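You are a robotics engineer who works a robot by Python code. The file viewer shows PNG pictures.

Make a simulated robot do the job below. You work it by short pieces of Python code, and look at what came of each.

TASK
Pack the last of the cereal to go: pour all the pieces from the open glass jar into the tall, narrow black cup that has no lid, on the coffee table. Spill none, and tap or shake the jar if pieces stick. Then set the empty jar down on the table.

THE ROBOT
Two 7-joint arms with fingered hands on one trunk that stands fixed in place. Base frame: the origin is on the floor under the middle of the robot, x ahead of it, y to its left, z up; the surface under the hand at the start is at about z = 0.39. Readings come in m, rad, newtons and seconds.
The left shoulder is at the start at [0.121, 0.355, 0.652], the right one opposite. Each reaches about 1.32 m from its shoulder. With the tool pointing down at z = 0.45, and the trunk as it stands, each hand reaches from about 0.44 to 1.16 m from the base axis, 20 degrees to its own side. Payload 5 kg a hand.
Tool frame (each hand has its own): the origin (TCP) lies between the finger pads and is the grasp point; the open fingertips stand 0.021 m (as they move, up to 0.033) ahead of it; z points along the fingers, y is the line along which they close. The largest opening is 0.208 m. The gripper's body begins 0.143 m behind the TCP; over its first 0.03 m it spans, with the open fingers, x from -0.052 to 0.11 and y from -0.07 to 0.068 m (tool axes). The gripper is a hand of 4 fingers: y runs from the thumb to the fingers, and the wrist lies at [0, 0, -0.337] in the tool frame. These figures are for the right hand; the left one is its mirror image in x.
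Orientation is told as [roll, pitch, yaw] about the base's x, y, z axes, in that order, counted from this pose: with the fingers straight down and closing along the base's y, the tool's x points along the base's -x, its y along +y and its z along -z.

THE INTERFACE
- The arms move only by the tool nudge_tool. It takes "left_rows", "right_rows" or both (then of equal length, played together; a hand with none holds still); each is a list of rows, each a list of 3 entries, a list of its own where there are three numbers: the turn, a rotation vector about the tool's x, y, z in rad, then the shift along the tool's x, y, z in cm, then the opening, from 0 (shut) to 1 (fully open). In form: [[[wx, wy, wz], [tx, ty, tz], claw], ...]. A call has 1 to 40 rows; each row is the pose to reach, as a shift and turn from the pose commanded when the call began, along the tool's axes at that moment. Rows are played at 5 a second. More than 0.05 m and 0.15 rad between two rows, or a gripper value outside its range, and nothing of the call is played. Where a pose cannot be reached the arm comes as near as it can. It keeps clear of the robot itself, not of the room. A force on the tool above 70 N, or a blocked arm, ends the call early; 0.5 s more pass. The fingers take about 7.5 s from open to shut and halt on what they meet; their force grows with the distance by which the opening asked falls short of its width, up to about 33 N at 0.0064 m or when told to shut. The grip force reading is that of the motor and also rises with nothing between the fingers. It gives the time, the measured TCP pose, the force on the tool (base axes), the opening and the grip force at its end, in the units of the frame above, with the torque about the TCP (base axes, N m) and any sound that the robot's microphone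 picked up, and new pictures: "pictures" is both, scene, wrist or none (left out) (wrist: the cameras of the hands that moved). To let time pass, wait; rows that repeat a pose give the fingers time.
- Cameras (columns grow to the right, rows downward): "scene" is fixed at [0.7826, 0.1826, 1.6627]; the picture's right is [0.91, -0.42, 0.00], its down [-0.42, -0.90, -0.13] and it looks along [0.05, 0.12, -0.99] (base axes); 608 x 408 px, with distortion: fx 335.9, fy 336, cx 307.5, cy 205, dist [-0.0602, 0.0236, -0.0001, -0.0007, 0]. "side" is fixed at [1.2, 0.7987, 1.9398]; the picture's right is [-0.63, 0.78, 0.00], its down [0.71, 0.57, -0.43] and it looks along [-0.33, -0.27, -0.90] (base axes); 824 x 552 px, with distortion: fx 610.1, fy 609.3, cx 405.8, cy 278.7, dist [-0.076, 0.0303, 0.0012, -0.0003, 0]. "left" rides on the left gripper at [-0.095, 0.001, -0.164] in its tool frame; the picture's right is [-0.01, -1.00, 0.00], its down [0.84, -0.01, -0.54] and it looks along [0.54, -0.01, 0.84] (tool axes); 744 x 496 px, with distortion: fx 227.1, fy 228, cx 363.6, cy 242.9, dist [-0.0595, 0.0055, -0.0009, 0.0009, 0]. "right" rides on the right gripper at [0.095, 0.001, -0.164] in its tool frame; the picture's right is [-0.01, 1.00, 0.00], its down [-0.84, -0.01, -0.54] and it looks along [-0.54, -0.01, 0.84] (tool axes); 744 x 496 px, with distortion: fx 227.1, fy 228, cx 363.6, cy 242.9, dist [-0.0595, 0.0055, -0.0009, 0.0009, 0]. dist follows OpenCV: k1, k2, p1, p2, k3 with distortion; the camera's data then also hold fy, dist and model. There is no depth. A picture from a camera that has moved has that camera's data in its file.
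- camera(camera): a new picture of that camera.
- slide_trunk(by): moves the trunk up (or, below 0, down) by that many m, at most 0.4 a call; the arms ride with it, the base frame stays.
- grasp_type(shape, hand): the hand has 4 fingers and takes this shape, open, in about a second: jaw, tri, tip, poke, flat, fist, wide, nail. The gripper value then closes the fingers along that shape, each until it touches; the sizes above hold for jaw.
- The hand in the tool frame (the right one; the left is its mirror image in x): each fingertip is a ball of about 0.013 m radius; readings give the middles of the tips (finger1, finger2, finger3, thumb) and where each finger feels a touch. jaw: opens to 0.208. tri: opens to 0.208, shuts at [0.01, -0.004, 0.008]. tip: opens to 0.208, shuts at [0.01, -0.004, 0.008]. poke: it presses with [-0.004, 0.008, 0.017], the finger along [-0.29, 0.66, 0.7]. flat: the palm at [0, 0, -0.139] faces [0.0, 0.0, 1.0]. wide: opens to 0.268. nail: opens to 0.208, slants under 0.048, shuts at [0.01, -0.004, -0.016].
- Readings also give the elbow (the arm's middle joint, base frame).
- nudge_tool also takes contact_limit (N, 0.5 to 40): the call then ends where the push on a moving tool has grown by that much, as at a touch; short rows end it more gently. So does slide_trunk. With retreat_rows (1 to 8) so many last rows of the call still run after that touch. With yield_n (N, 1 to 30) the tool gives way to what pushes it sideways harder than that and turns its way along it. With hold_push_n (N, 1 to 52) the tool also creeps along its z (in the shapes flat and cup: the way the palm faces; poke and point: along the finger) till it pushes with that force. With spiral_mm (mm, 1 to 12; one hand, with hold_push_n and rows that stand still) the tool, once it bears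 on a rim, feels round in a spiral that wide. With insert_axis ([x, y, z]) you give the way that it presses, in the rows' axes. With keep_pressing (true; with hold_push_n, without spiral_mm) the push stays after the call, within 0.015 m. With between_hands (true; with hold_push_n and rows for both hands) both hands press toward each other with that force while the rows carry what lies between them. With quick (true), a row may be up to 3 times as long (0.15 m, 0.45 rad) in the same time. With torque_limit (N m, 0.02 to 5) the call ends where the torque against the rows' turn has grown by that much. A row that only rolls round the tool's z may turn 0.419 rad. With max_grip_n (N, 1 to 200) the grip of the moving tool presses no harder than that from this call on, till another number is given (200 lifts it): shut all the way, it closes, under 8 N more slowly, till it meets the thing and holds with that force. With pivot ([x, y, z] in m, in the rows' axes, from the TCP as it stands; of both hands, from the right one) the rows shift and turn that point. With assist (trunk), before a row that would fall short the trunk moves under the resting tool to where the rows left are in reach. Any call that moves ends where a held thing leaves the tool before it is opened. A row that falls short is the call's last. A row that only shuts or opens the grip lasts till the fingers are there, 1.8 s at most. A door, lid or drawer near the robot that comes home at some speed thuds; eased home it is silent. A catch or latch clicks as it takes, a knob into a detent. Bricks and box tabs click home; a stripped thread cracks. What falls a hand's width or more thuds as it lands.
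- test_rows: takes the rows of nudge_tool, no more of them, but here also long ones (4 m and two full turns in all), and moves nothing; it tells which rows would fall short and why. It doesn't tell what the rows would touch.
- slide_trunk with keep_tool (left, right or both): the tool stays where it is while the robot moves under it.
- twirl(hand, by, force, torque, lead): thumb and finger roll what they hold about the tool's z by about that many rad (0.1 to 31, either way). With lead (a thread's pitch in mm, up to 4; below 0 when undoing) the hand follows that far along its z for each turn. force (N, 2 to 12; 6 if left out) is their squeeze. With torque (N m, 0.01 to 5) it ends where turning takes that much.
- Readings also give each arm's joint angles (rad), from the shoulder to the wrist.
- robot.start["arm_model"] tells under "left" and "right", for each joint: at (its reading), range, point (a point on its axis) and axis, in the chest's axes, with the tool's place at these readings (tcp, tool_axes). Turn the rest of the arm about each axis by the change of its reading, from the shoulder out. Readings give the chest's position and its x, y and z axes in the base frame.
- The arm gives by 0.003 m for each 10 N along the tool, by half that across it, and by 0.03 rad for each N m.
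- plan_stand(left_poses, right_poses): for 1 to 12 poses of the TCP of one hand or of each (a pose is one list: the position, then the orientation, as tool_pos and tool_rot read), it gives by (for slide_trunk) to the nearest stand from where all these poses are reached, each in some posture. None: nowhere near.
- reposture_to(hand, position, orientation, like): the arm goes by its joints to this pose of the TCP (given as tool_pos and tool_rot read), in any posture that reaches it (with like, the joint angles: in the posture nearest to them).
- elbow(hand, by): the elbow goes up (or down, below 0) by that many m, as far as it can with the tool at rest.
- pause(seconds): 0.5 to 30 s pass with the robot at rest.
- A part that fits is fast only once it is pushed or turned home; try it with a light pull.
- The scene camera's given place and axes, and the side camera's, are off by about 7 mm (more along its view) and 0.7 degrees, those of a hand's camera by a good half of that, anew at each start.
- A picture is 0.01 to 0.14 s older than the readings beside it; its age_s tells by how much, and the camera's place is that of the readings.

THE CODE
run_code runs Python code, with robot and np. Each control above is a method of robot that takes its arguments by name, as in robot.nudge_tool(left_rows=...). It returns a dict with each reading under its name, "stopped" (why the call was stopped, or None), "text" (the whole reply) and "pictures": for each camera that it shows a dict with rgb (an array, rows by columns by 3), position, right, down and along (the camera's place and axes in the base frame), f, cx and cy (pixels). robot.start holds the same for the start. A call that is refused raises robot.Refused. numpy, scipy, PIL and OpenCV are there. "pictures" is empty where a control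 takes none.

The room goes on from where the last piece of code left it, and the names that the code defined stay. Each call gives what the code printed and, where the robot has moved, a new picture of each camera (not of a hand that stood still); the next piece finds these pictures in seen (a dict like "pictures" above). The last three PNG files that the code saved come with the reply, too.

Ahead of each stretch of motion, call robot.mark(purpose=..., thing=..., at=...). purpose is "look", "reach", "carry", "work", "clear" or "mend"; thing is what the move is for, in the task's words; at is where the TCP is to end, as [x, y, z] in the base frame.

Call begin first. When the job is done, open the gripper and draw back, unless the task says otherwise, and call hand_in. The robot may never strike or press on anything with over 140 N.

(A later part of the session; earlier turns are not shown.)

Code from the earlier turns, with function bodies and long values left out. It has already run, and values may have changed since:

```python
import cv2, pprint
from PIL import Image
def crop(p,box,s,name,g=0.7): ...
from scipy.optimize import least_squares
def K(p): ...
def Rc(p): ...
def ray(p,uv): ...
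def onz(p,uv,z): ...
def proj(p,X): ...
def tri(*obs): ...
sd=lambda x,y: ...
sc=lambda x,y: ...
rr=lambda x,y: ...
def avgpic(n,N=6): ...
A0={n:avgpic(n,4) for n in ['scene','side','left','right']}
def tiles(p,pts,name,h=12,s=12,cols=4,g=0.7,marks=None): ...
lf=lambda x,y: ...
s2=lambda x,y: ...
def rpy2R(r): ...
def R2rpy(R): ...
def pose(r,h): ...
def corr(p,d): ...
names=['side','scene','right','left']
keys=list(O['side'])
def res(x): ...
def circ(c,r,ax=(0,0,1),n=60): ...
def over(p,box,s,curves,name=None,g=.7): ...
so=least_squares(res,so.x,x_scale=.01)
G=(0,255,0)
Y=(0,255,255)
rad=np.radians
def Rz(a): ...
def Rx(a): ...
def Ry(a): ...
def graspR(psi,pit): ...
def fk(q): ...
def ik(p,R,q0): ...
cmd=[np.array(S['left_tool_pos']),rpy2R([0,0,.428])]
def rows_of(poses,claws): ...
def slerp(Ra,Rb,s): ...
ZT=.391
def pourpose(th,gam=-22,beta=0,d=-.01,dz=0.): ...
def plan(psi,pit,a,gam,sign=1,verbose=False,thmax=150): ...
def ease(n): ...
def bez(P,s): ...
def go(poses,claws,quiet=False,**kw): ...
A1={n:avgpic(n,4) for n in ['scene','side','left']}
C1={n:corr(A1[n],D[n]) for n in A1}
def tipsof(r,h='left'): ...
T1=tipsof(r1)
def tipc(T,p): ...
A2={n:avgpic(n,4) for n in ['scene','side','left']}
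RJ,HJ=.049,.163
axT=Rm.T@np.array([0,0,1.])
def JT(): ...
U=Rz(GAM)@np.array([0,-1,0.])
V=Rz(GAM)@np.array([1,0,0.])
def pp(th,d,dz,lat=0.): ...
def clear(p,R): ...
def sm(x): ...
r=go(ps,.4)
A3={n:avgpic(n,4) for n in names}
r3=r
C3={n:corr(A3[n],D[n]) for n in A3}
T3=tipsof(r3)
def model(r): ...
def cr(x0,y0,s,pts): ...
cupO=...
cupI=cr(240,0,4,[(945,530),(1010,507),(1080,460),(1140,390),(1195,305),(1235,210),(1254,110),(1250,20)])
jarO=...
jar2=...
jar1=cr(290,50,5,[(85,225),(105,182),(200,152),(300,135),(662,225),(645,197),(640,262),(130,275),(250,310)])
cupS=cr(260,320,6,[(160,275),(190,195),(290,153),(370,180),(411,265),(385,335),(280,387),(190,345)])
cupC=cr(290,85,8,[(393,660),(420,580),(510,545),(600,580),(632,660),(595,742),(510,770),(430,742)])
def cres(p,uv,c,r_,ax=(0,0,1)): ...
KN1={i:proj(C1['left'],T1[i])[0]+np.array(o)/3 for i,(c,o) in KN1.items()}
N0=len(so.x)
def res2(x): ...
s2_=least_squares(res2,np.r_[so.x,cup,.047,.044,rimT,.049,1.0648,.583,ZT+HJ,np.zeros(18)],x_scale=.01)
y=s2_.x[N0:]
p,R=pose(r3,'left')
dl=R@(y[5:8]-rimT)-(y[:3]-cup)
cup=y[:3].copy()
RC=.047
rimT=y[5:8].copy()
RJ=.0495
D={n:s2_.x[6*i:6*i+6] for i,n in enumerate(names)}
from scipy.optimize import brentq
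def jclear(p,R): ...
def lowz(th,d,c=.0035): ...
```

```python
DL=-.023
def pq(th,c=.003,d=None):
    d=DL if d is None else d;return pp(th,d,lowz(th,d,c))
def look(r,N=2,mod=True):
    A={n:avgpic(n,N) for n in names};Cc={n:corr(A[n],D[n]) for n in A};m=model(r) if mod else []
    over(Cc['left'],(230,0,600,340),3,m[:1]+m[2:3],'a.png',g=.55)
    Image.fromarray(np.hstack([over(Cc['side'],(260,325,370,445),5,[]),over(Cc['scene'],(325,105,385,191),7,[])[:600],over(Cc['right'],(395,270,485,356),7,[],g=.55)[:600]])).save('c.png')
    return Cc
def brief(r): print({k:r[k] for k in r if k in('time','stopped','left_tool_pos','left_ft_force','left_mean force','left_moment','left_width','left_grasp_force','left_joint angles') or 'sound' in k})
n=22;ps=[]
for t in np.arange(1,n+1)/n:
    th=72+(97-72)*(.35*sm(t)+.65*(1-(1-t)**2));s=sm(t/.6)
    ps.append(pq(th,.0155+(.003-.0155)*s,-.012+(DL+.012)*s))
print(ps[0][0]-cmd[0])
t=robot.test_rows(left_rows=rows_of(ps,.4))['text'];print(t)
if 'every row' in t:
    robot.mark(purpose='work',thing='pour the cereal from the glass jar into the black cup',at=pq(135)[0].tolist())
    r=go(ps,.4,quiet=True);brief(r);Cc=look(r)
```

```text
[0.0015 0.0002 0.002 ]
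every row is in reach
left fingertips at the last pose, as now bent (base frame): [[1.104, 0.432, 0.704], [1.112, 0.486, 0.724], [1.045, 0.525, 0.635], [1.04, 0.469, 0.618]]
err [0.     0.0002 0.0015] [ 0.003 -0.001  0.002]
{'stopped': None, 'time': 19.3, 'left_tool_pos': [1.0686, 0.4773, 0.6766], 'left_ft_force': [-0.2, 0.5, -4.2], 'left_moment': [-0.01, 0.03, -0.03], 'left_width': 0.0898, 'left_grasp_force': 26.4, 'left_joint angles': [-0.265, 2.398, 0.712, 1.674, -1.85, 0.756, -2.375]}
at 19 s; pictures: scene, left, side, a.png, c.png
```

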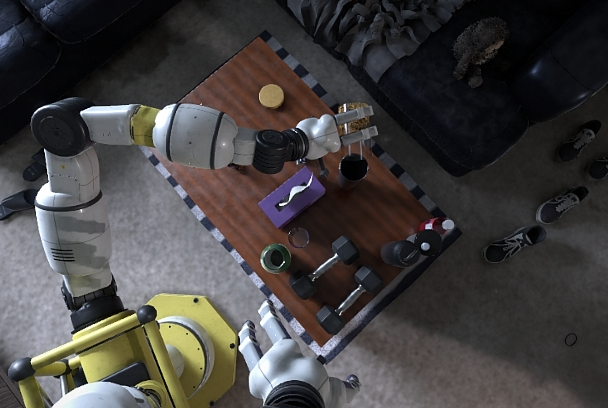

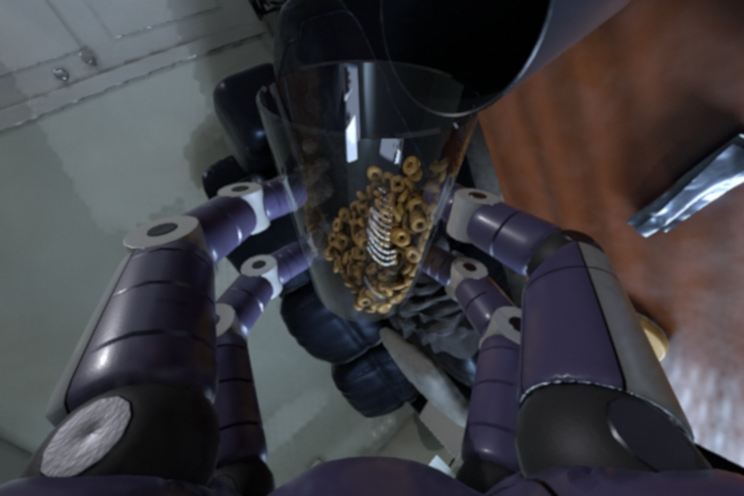

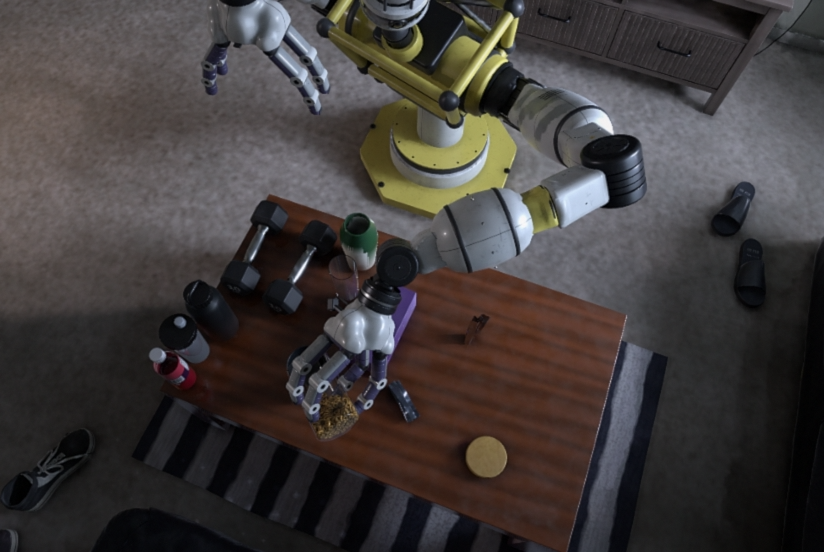

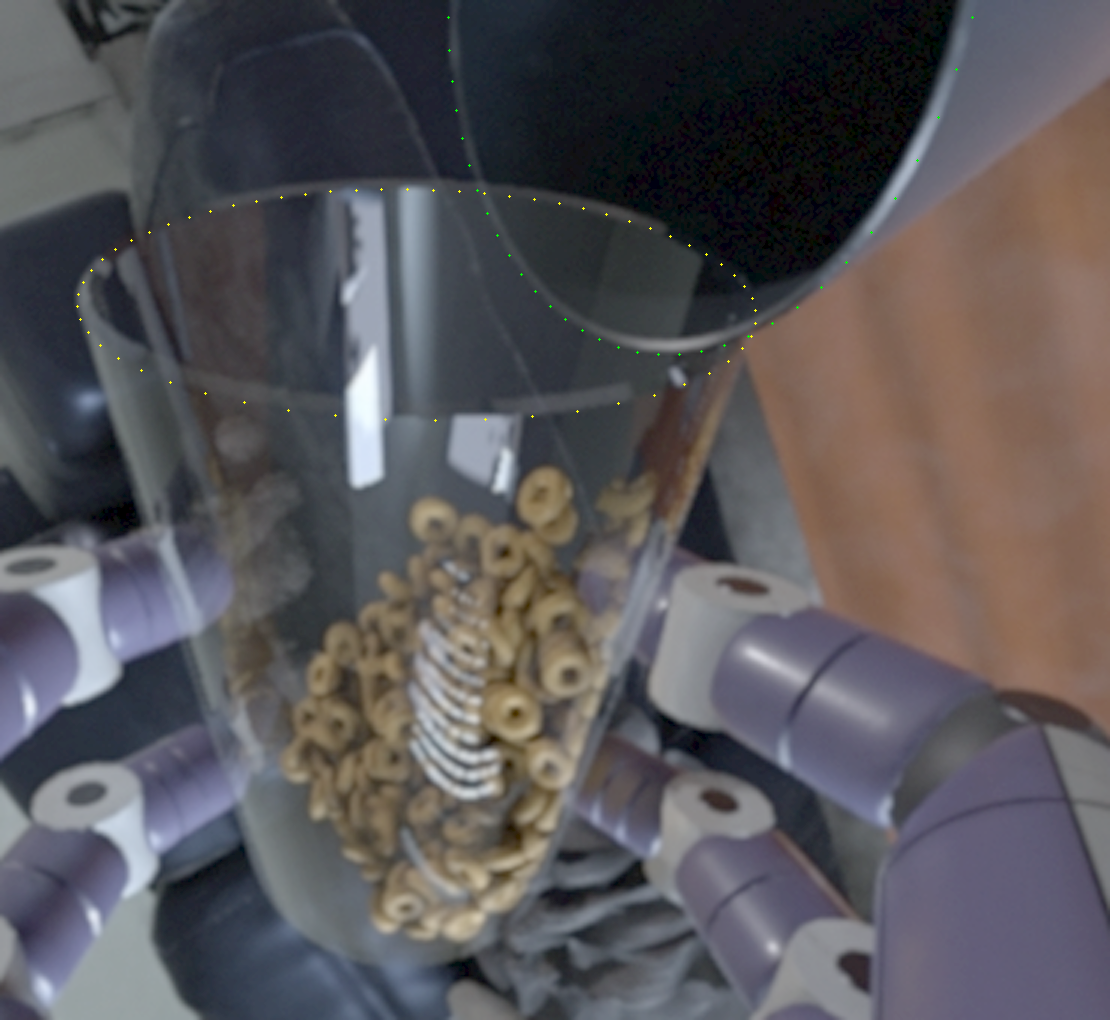

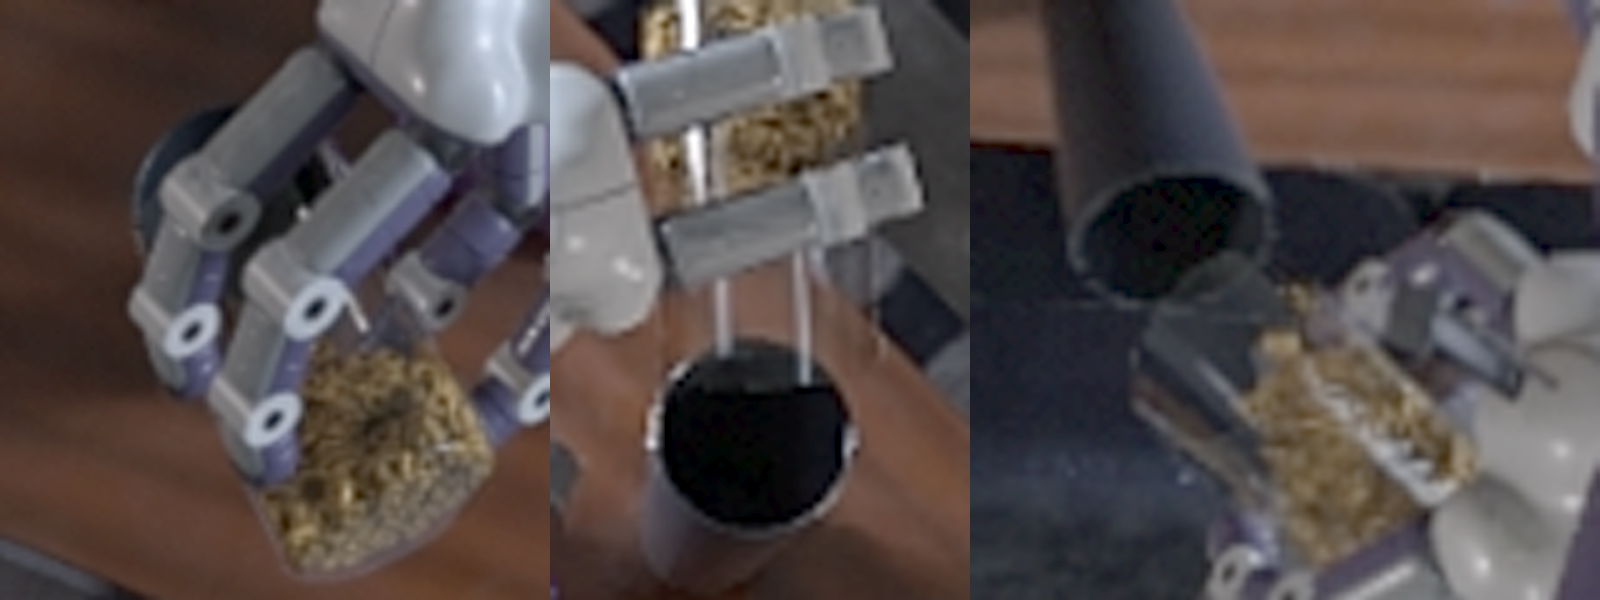

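```python
def tilt(a,b,n,**kw):
    t=np.arange(1,n+1)/n;s=.7*t+.3*sm(t)
    return [pq(a+(b-a)*x,**kw) for x in s]
L97=Cc['left']
r=go(tilt(97,105,20),.4,quiet=True);brief(r);Cc=look(r);print([l for l in r['text'].split('\n') if not l.startswith(('left','right','chest','trunk'))])
```

```text
err [ 0.0002  0.0015 -0.001 ] [ 0.001 -0.002 -0.001]
{'stopped': None, 'time': 23.8, 'left_tool_pos': [1.0651, 0.4696, 0.6834], 'left_ft_force': [-0.4, 0.2, -5.3], 'left_moment': [0.04, -0.08, 0.01], 'left_width': 0.0898, 'left_grasp_force': 25.9, 'left_joint angles': [-0.283, 2.402, 0.754, 1.731, -2.026, 0.85, -2.314]}
['time: 23.8']
at 24 s; pictures: scene, left, side, a.png, c.png
```

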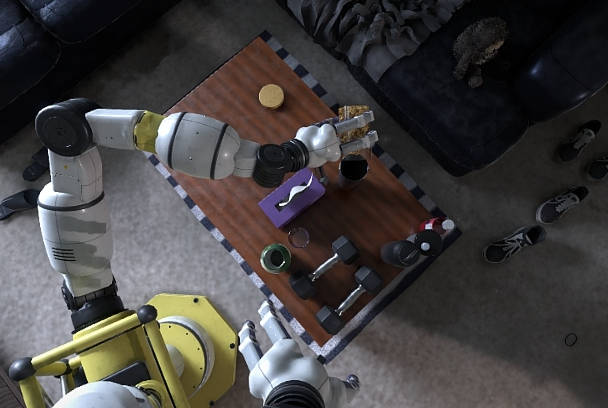

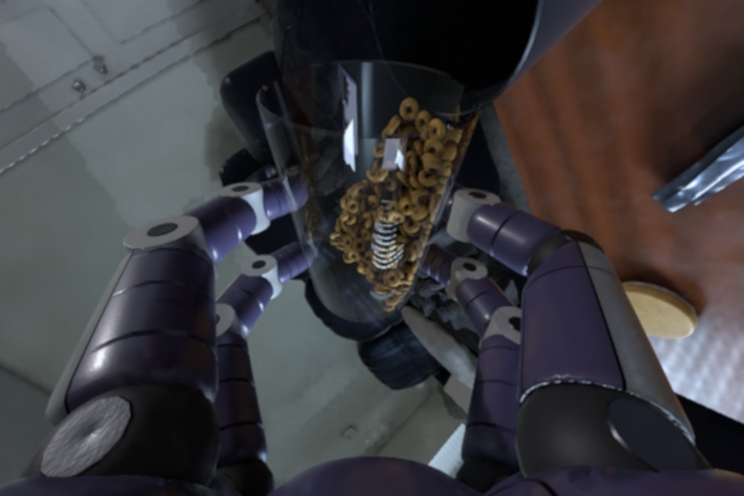

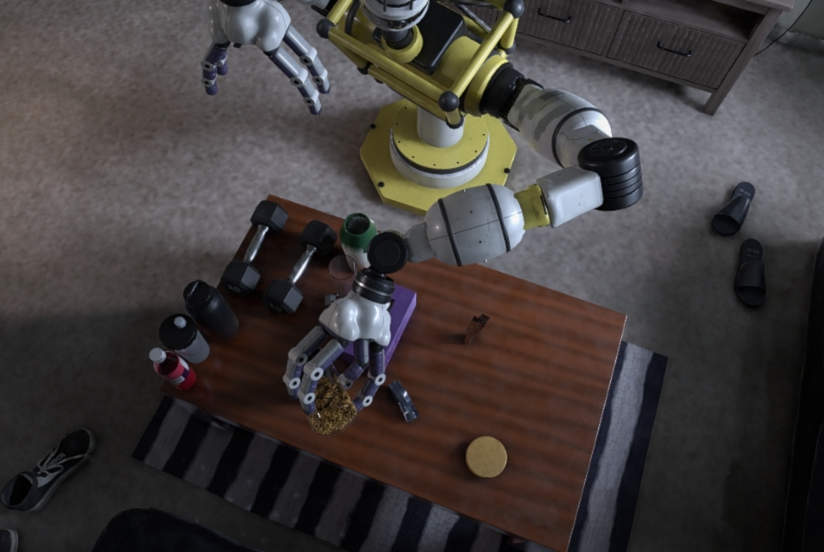

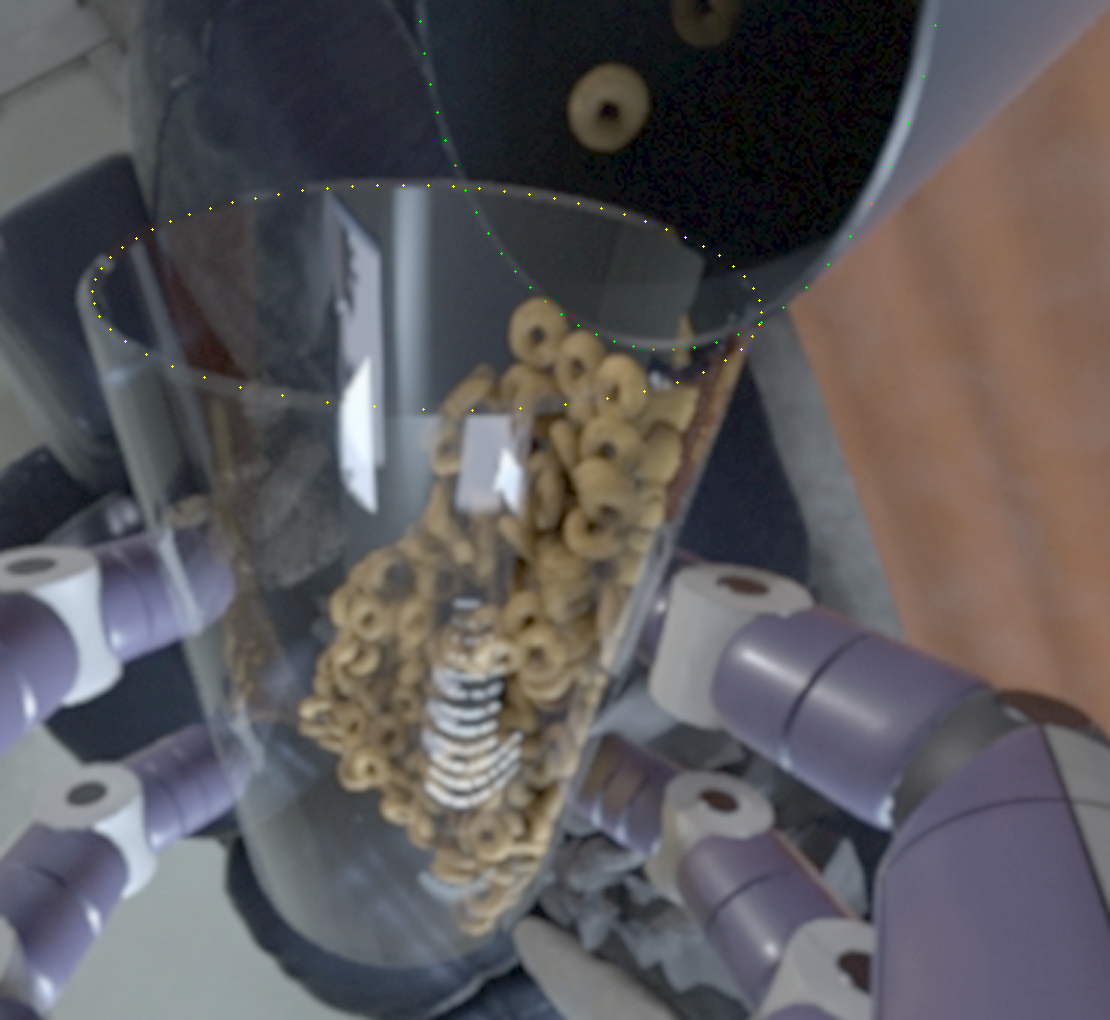

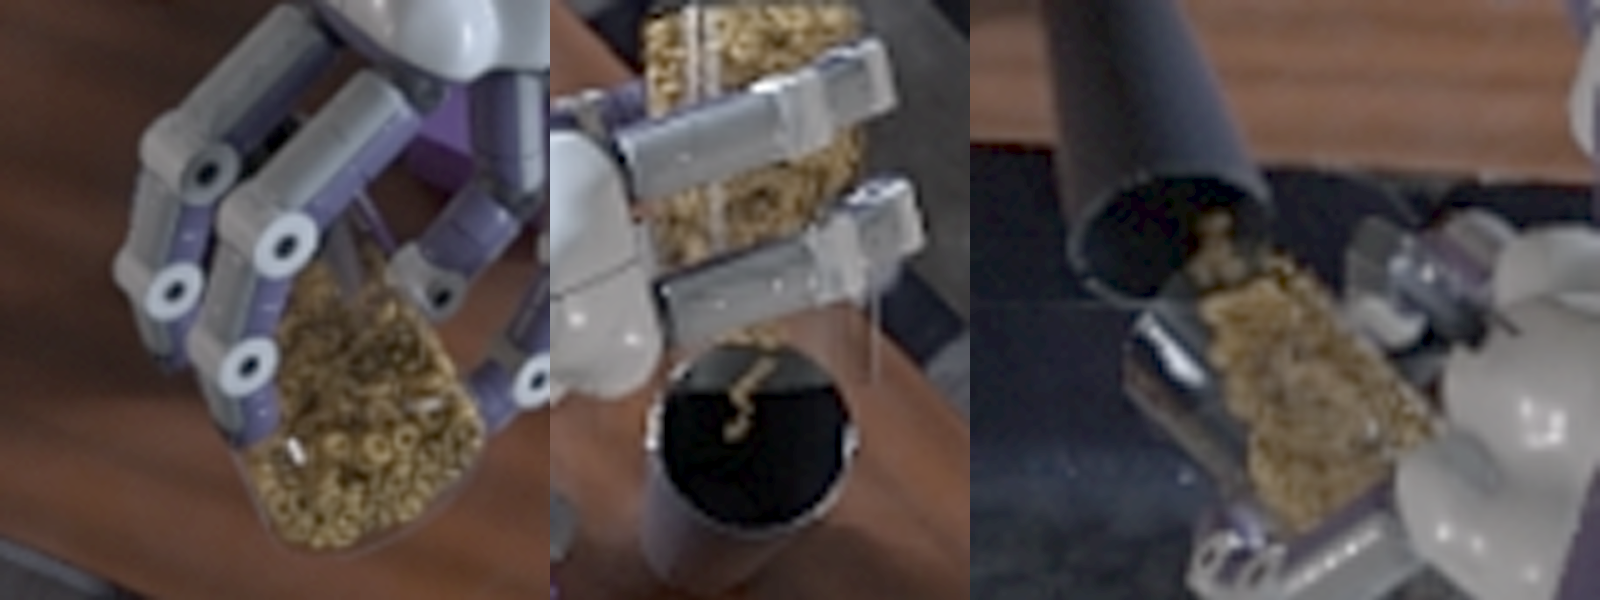

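```python
a=Cc['left'];b=seen['left'];print(a['age_s'],b['age_s'],a['position'],b['position'])
Image.fromarray(np.hstack([over(L97,(300,20,500,340),3,[]),over(a,(300,20,500,340),3,[]),over(b,(300,20,500,340),3,[])])).save('a.png')
ga,gb=[cv2.cvtColor(x['rgb'],cv2.COLOR_RGB2GRAY) for x in(a,b)]
pts=np.float32([[409,110],[436,128],[432,148],[428,178],[409,218],[352,206],[350,256],[392,278]]).reshape(-1,1,2)
q,st,e=cv2.calcOpticalFlowPyrLK(ga,gb,pts,None,winSize=(15,15));print((q-pts)[:,0])
```

```text
0.015 0.022 [0.9267 0.3643 0.7253] [0.9175 0.358  0.7282]
[[-0.1767 -2.1221]
 [-0.1394  0.0315]
 [-0.0297 -0.0179]
 [ 0.0811 -0.089 ]
 [ 0.171   0.4393]
 [ 0.0158 -0.0718]
 [ 0.1169 -0.1545]
 [-0.0742 -0.2471]]
at 24 s; pictures: a.png
```

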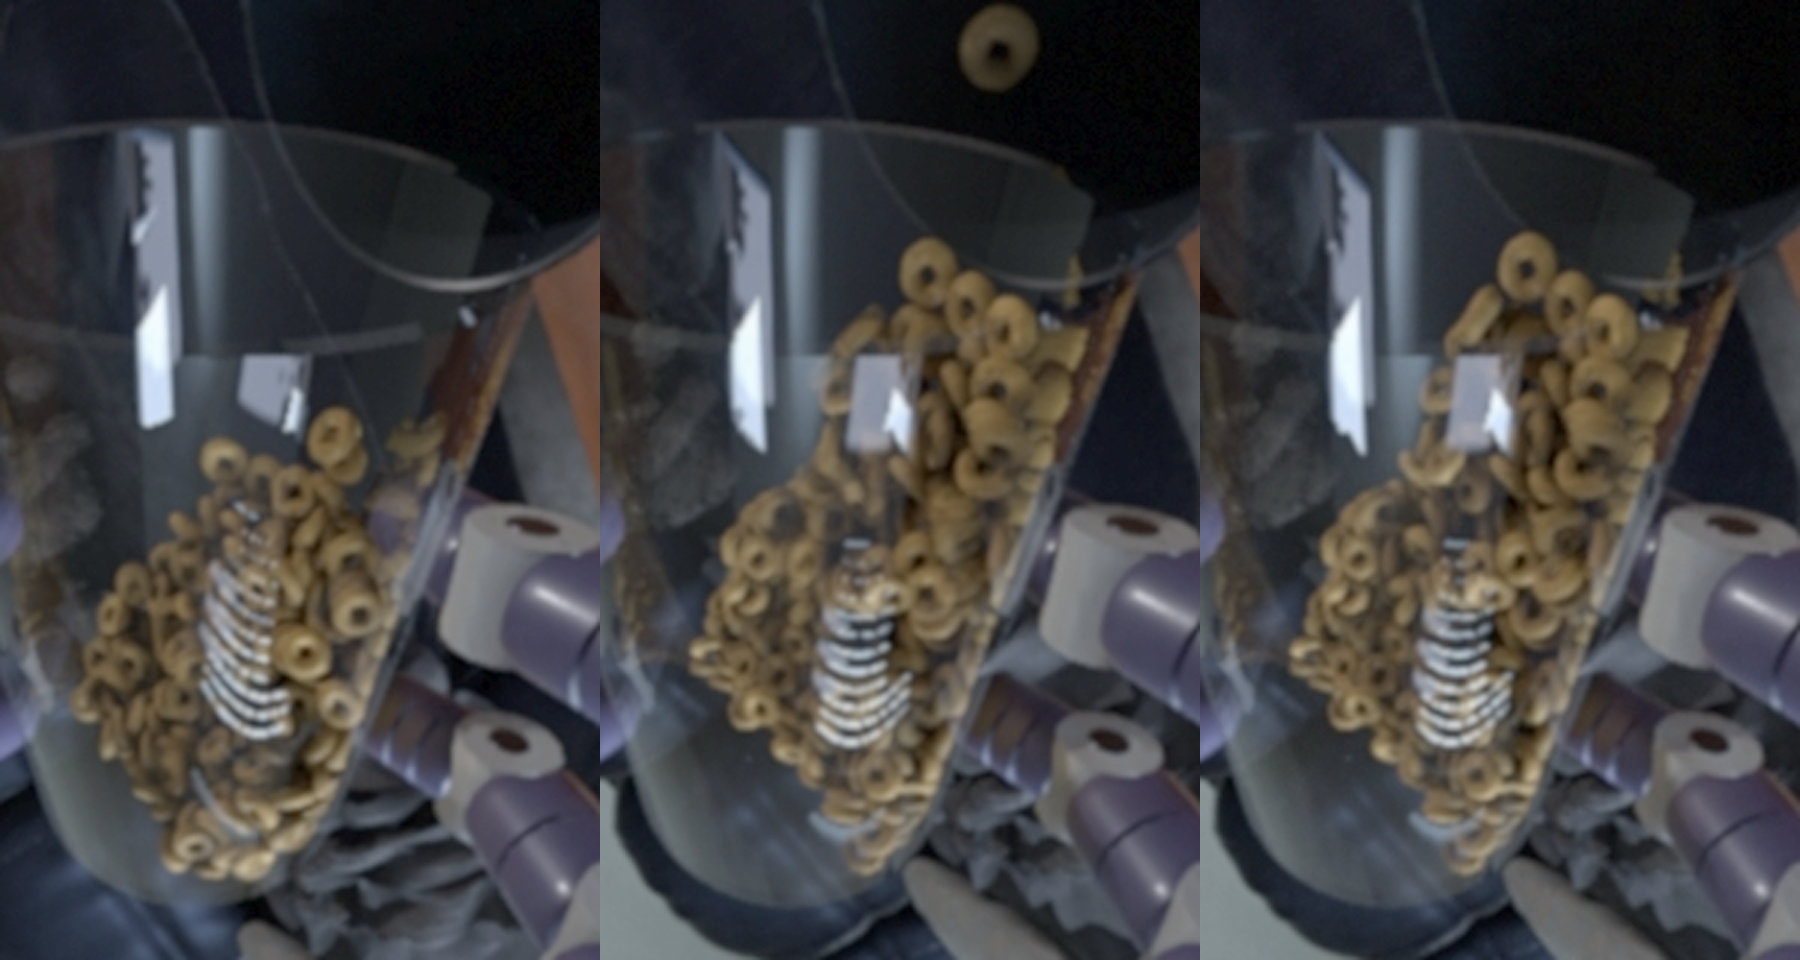

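```python
def snd(r): print([l for l in r['text'].split('\n') if not l.startswith(('left','right','chest','trunk'))])
r=go(tilt(105,109.5,18,c=.0035),.4,quiet=True);brief(r);Cc=look(r,1);snd(r)
```

```text
err [-0.0005 -0.0004  0.0001] [-0.001  0.006  0.002]
{'stopped': None, 'time': 28.8, 'left_tool_pos': [1.0621, 0.462, 0.6895], 'left_ft_force': [-0.1, -1.1, -4.5], 'left_moment': [0.0, -0.01, -0.01], 'left_width': 0.0898, 'left_grasp_force': 26.4, 'left_joint angles': [-0.318, 2.396, 0.81, 1.758, -2.11, 0.927, -2.316]}
['time: 28.8']
at 29 s; pictures: scene, left, side, a.png, c.png
```

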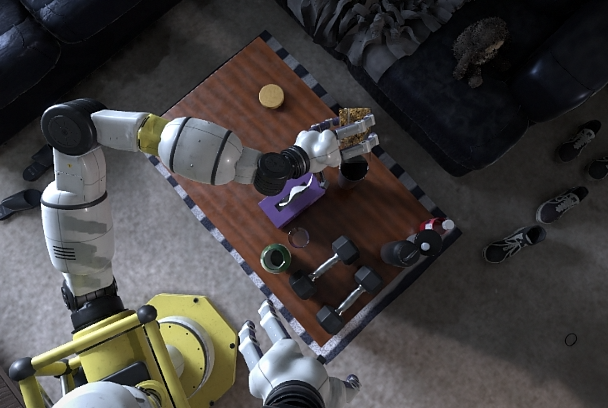

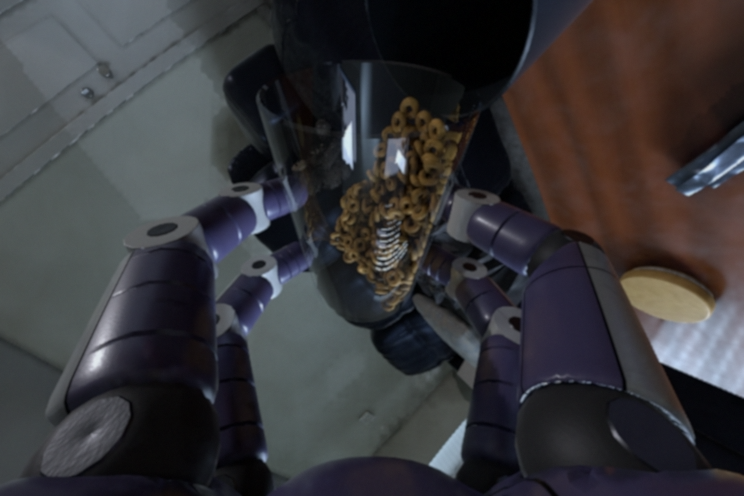

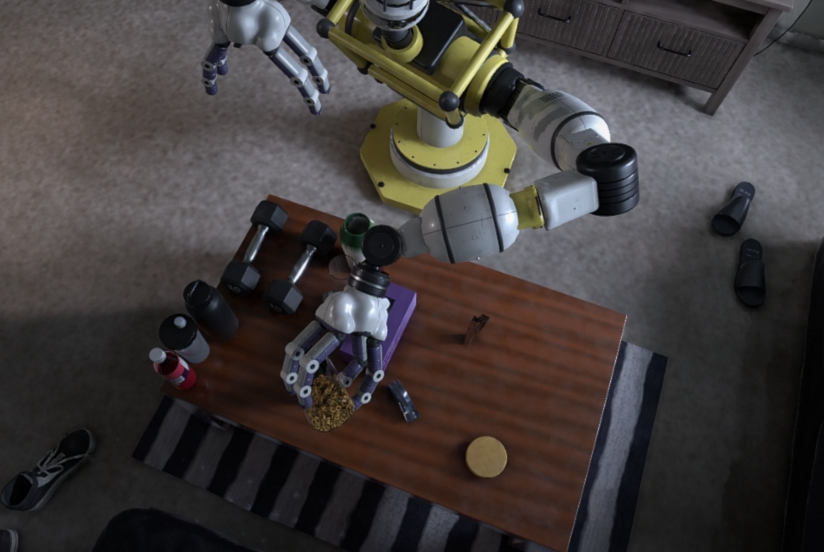

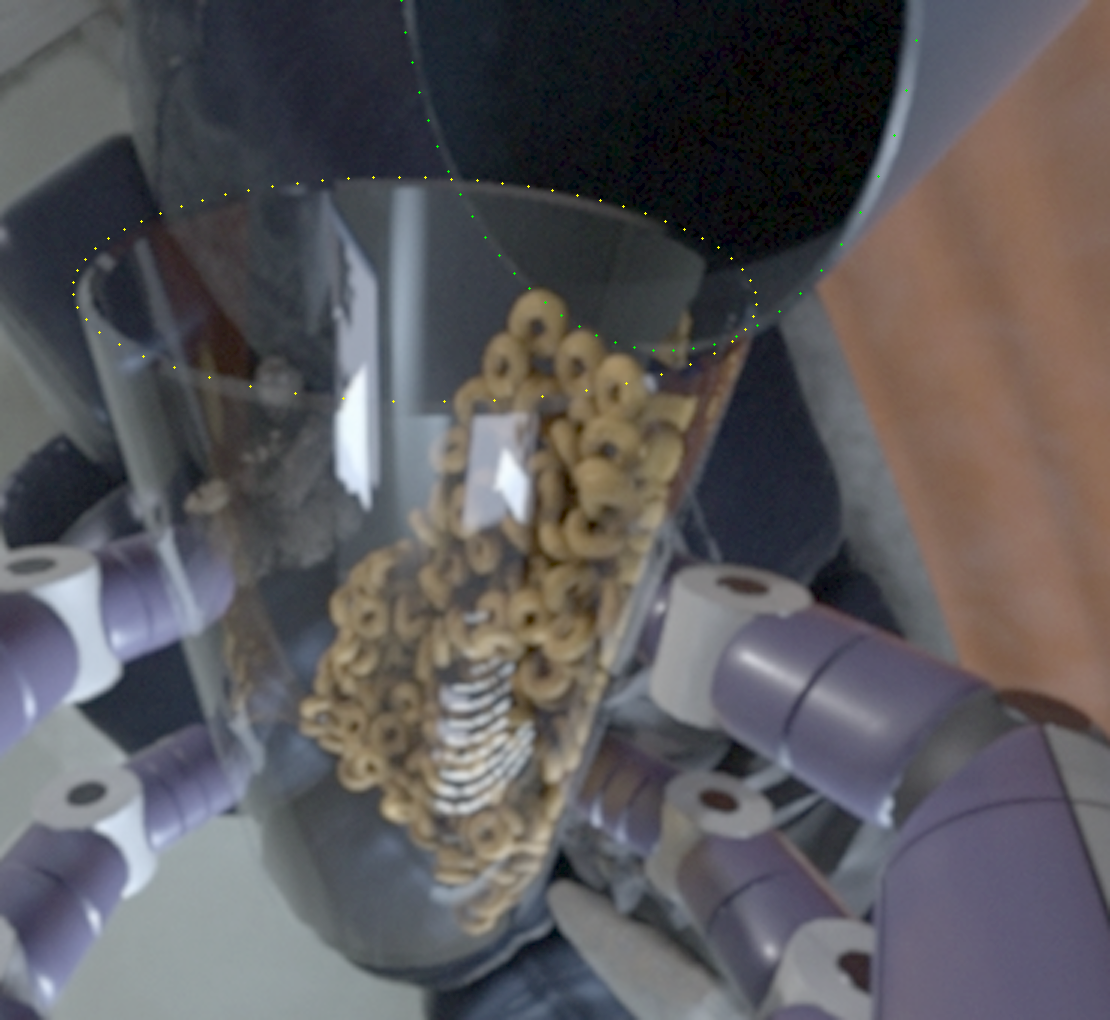

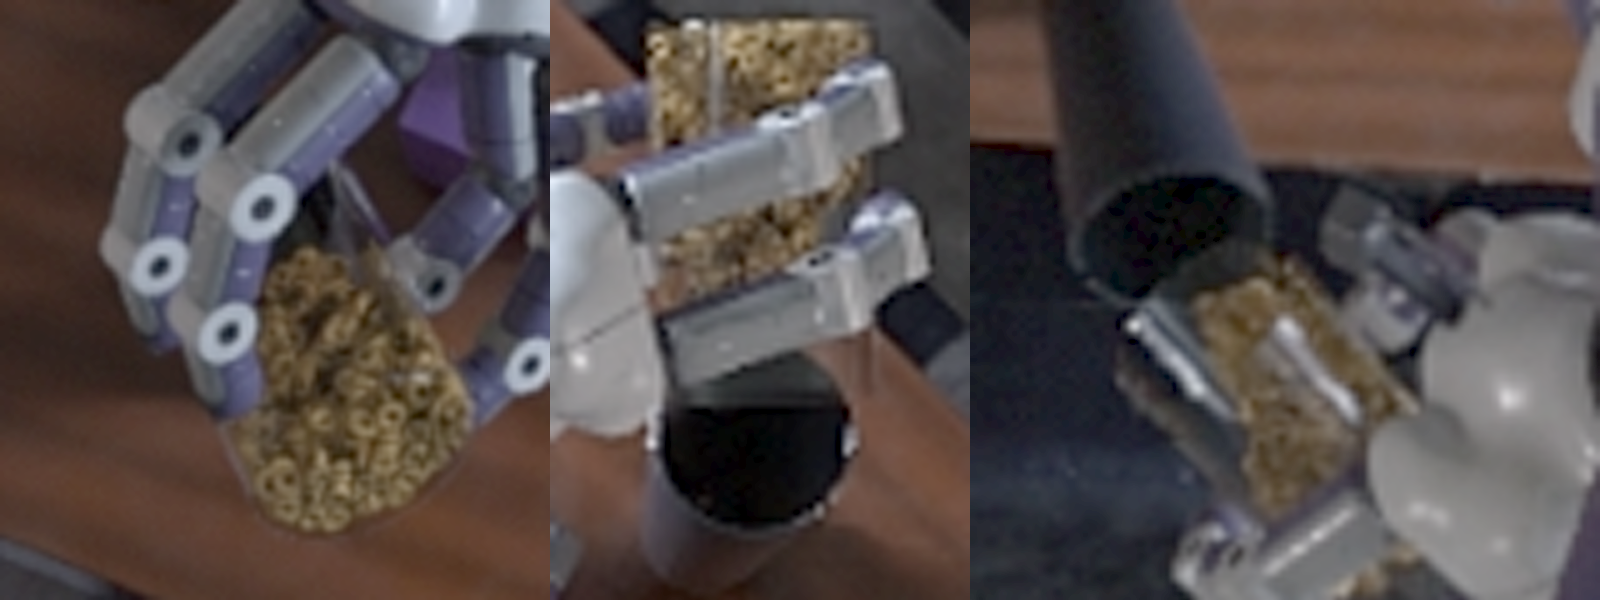

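```python
def shake(a,b,cyc,amp,c=.004,d=None):
    n=2*cyc+1;out=[]
    for i in range(n):
        p,R=pq(a+(b-a)*(i+1)/n,c,d);k=0 if i==n-1 else (1 if i%2==0 else -1)
        out.append((p+k*amp*(R@axT),R))
    return out
r=go(shake(109.5,111,5,.005),.4,quiet=True);brief(r);Cc=look(r,1);snd(r)
```

```text
err [ 0.0022  0.0007 -0.0011] [ 0.001  0.004 -0.   ]
{'stopped': None, 'time': 31.5, 'left_tool_pos': [1.064, 0.4611, 0.6903], 'left_ft_force': [-1.0, -0.2, -4.2], 'left_moment': [0.0, 0.02, 0.02], 'left_width': 0.0898, 'left_grasp_force': 26.0, 'left_joint angles': [-0.312, 2.403, 0.803, 1.766, -2.136, 0.935, -2.304]}
['time: 31.5']
at 31 s; pictures: scene, side, a.png, c.png
```

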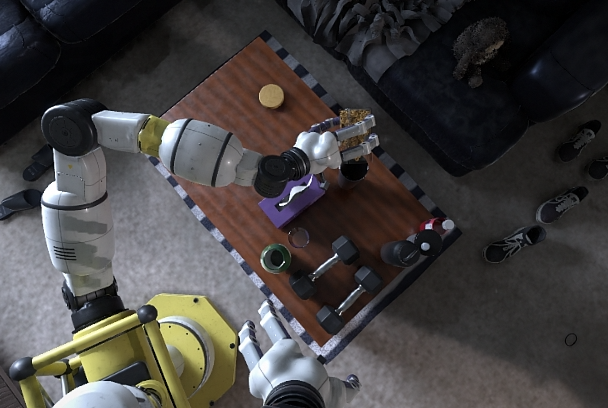

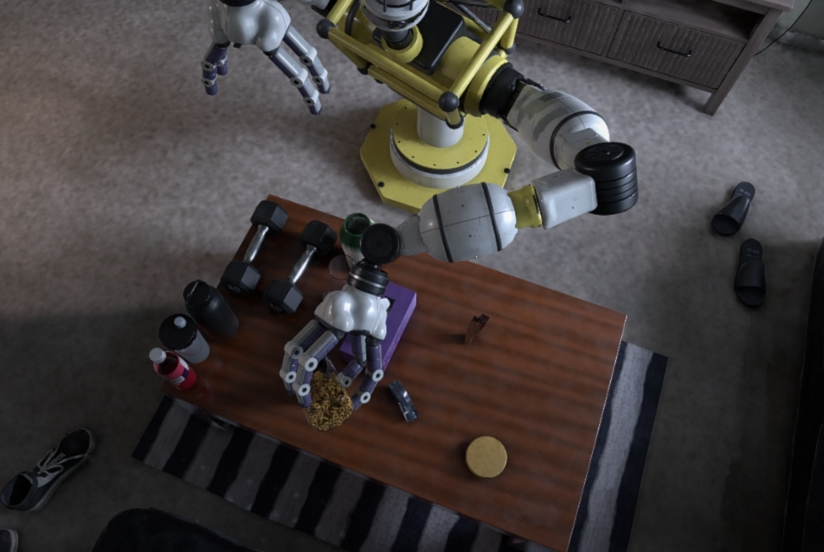

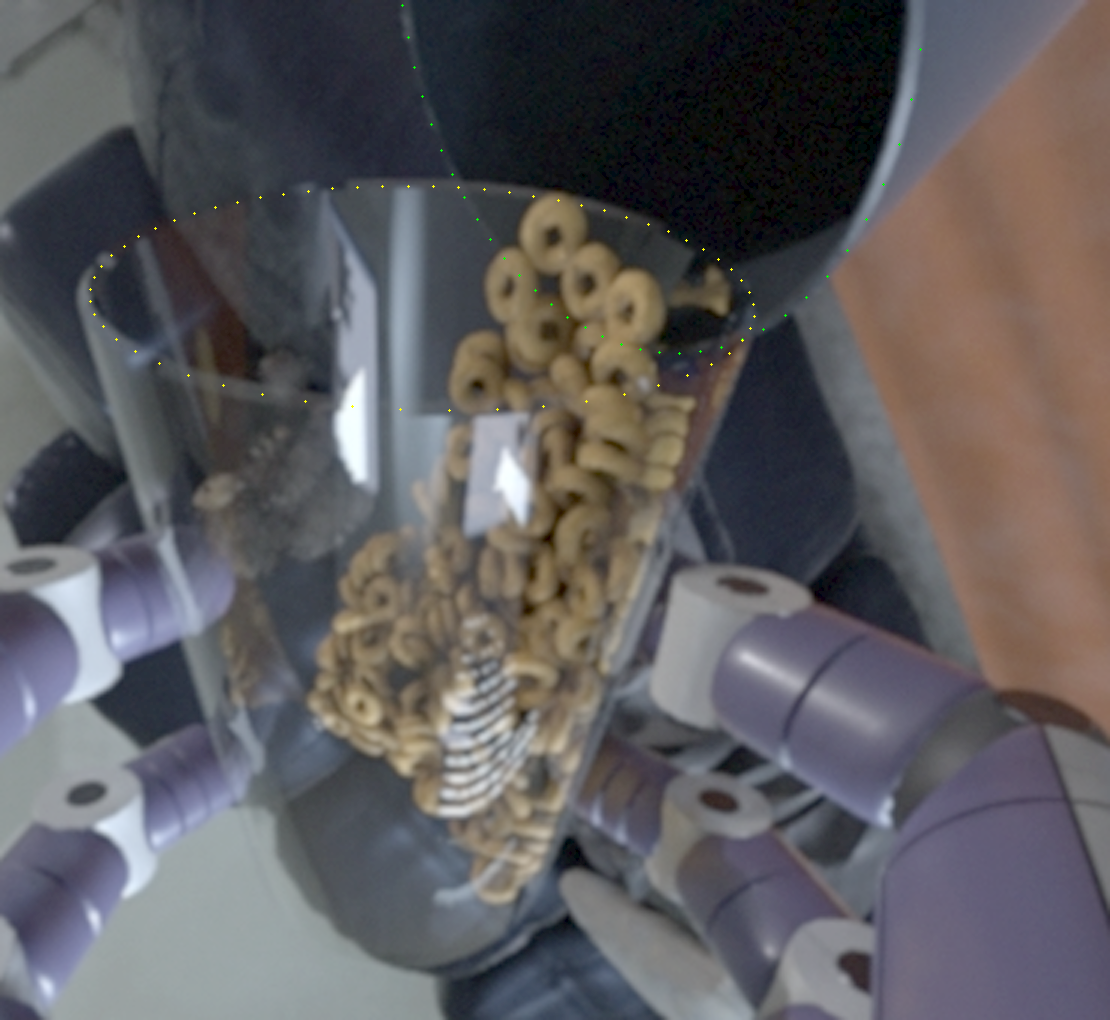

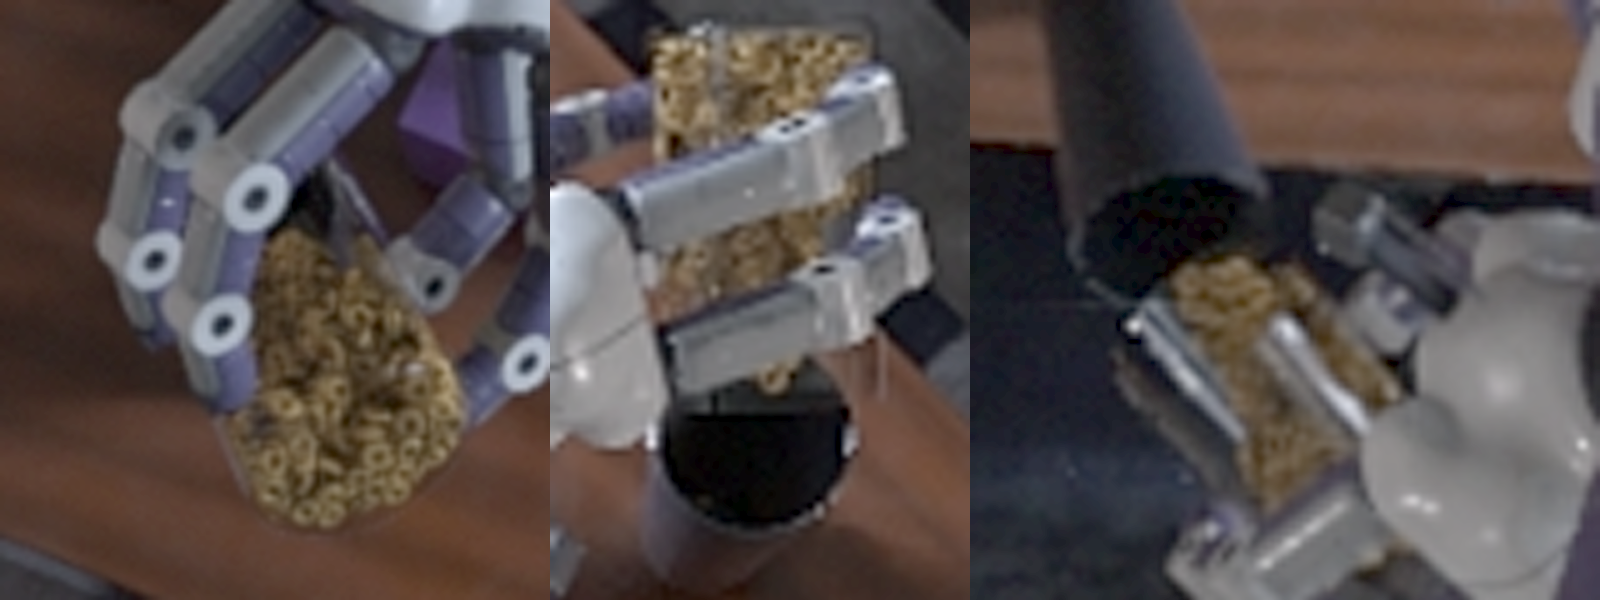

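```python
r=go(shake(111,111.3,10,.006),.4,quiet=True);brief(r);Cc=look(r,1);snd(r)
```

```text
err [ 0.0009  0.0021 -0.0006] [ 0.003  0.004 -0.002]
{'stopped': None, 'time': 36.1, 'left_tool_pos': [1.0626, 0.4621, 0.691], 'left_ft_force': [-0.2, -0.5, -4.2], 'left_moment': [-0.01, -0.03, 0.03], 'left_width': 0.0898, 'left_grasp_force': 25.3, 'left_joint angles': [-0.311, 2.407, 0.794, 1.768, -2.143, 0.932, -2.299]}
['time: 36.1']
at 36 s; pictures: scene, side, a.png, c.png
```

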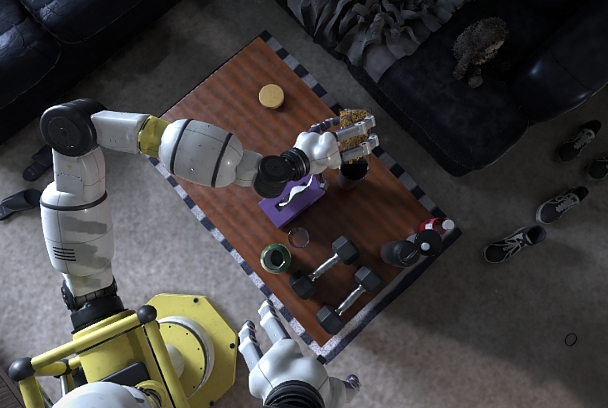

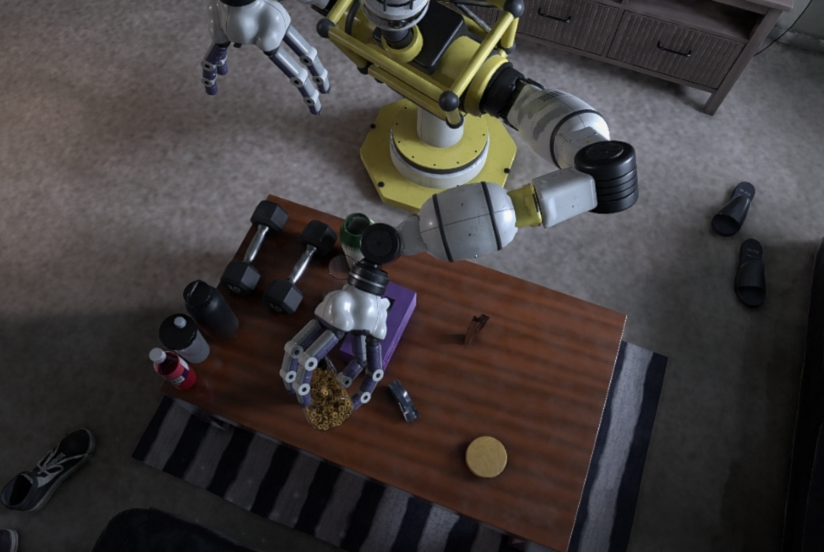

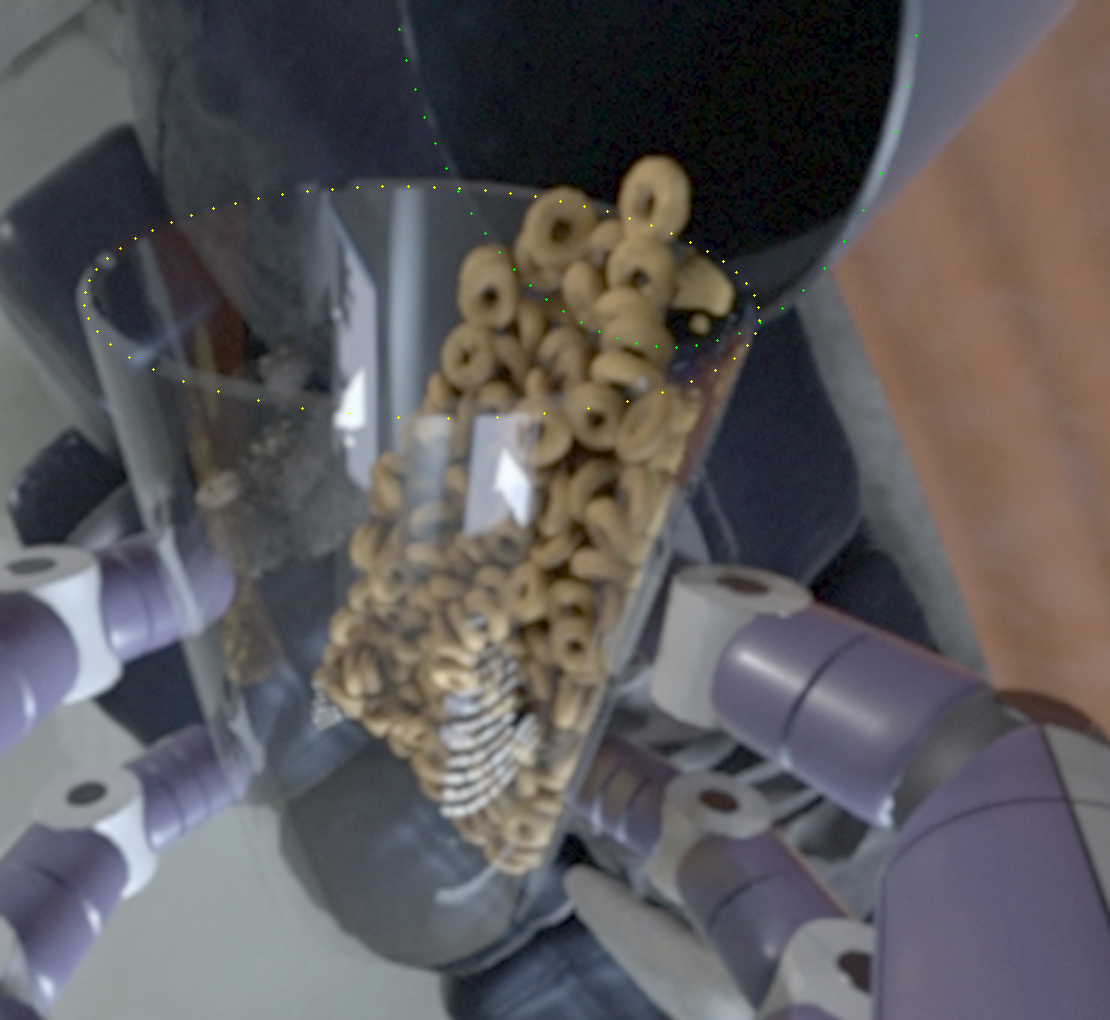

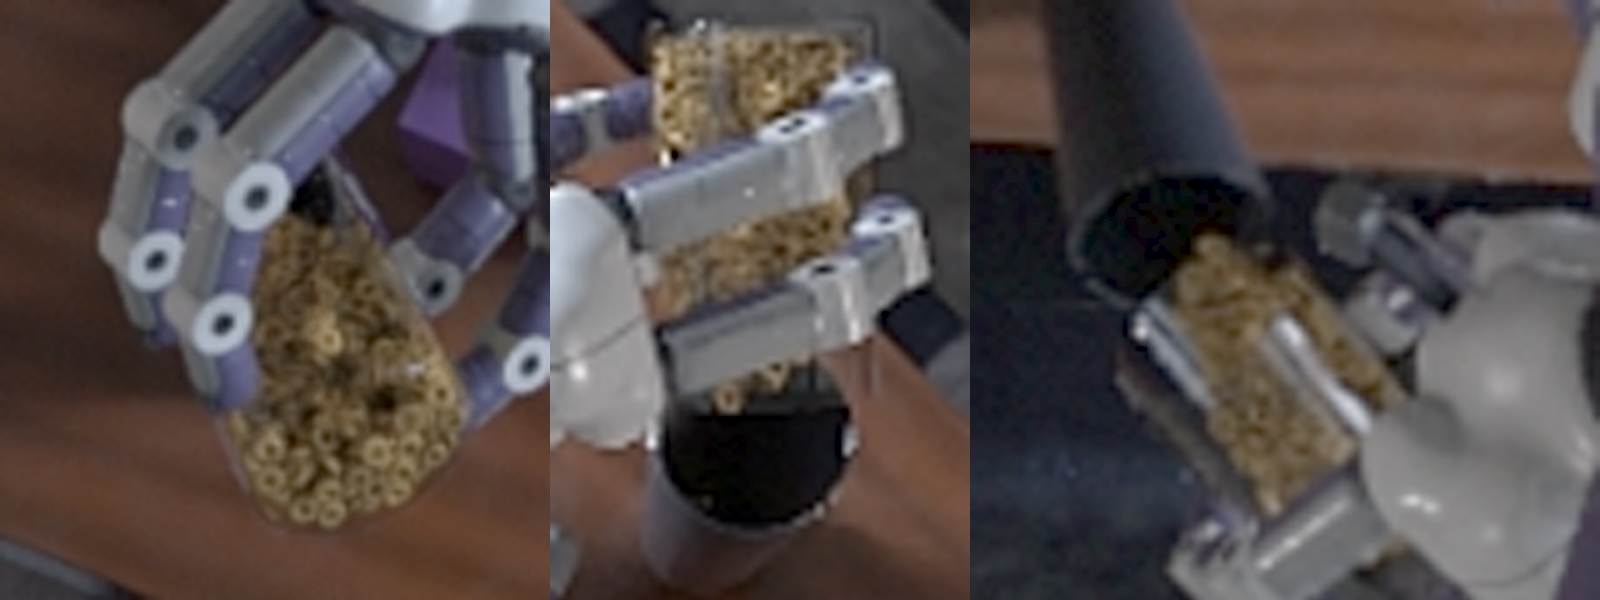

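```python
r=go(shake(111.3,114,10,.006),.4,quiet=True);brief(r);Cc=look(r,1);snd(r)
```

```text
err [ 0.0018 -0.0003 -0.0001] [-0.001  0.001 -0.   ]
{'stopped': None, 'time': 41.3, 'left_tool_pos': [1.0619, 0.456, 0.6938], 'left_ft_force': [0.8, 0.6, -3.8], 'left_moment': [0.02, 0.0, 0.0], 'left_width': 0.0897, 'left_grasp_force': 26.3, 'left_joint angles': [-0.309, 2.419, 0.791, 1.787, -2.189, 0.96, -2.278]}
['time: 41.3']
at 41 s; pictures: scene, left, side, a.png, c.png
```

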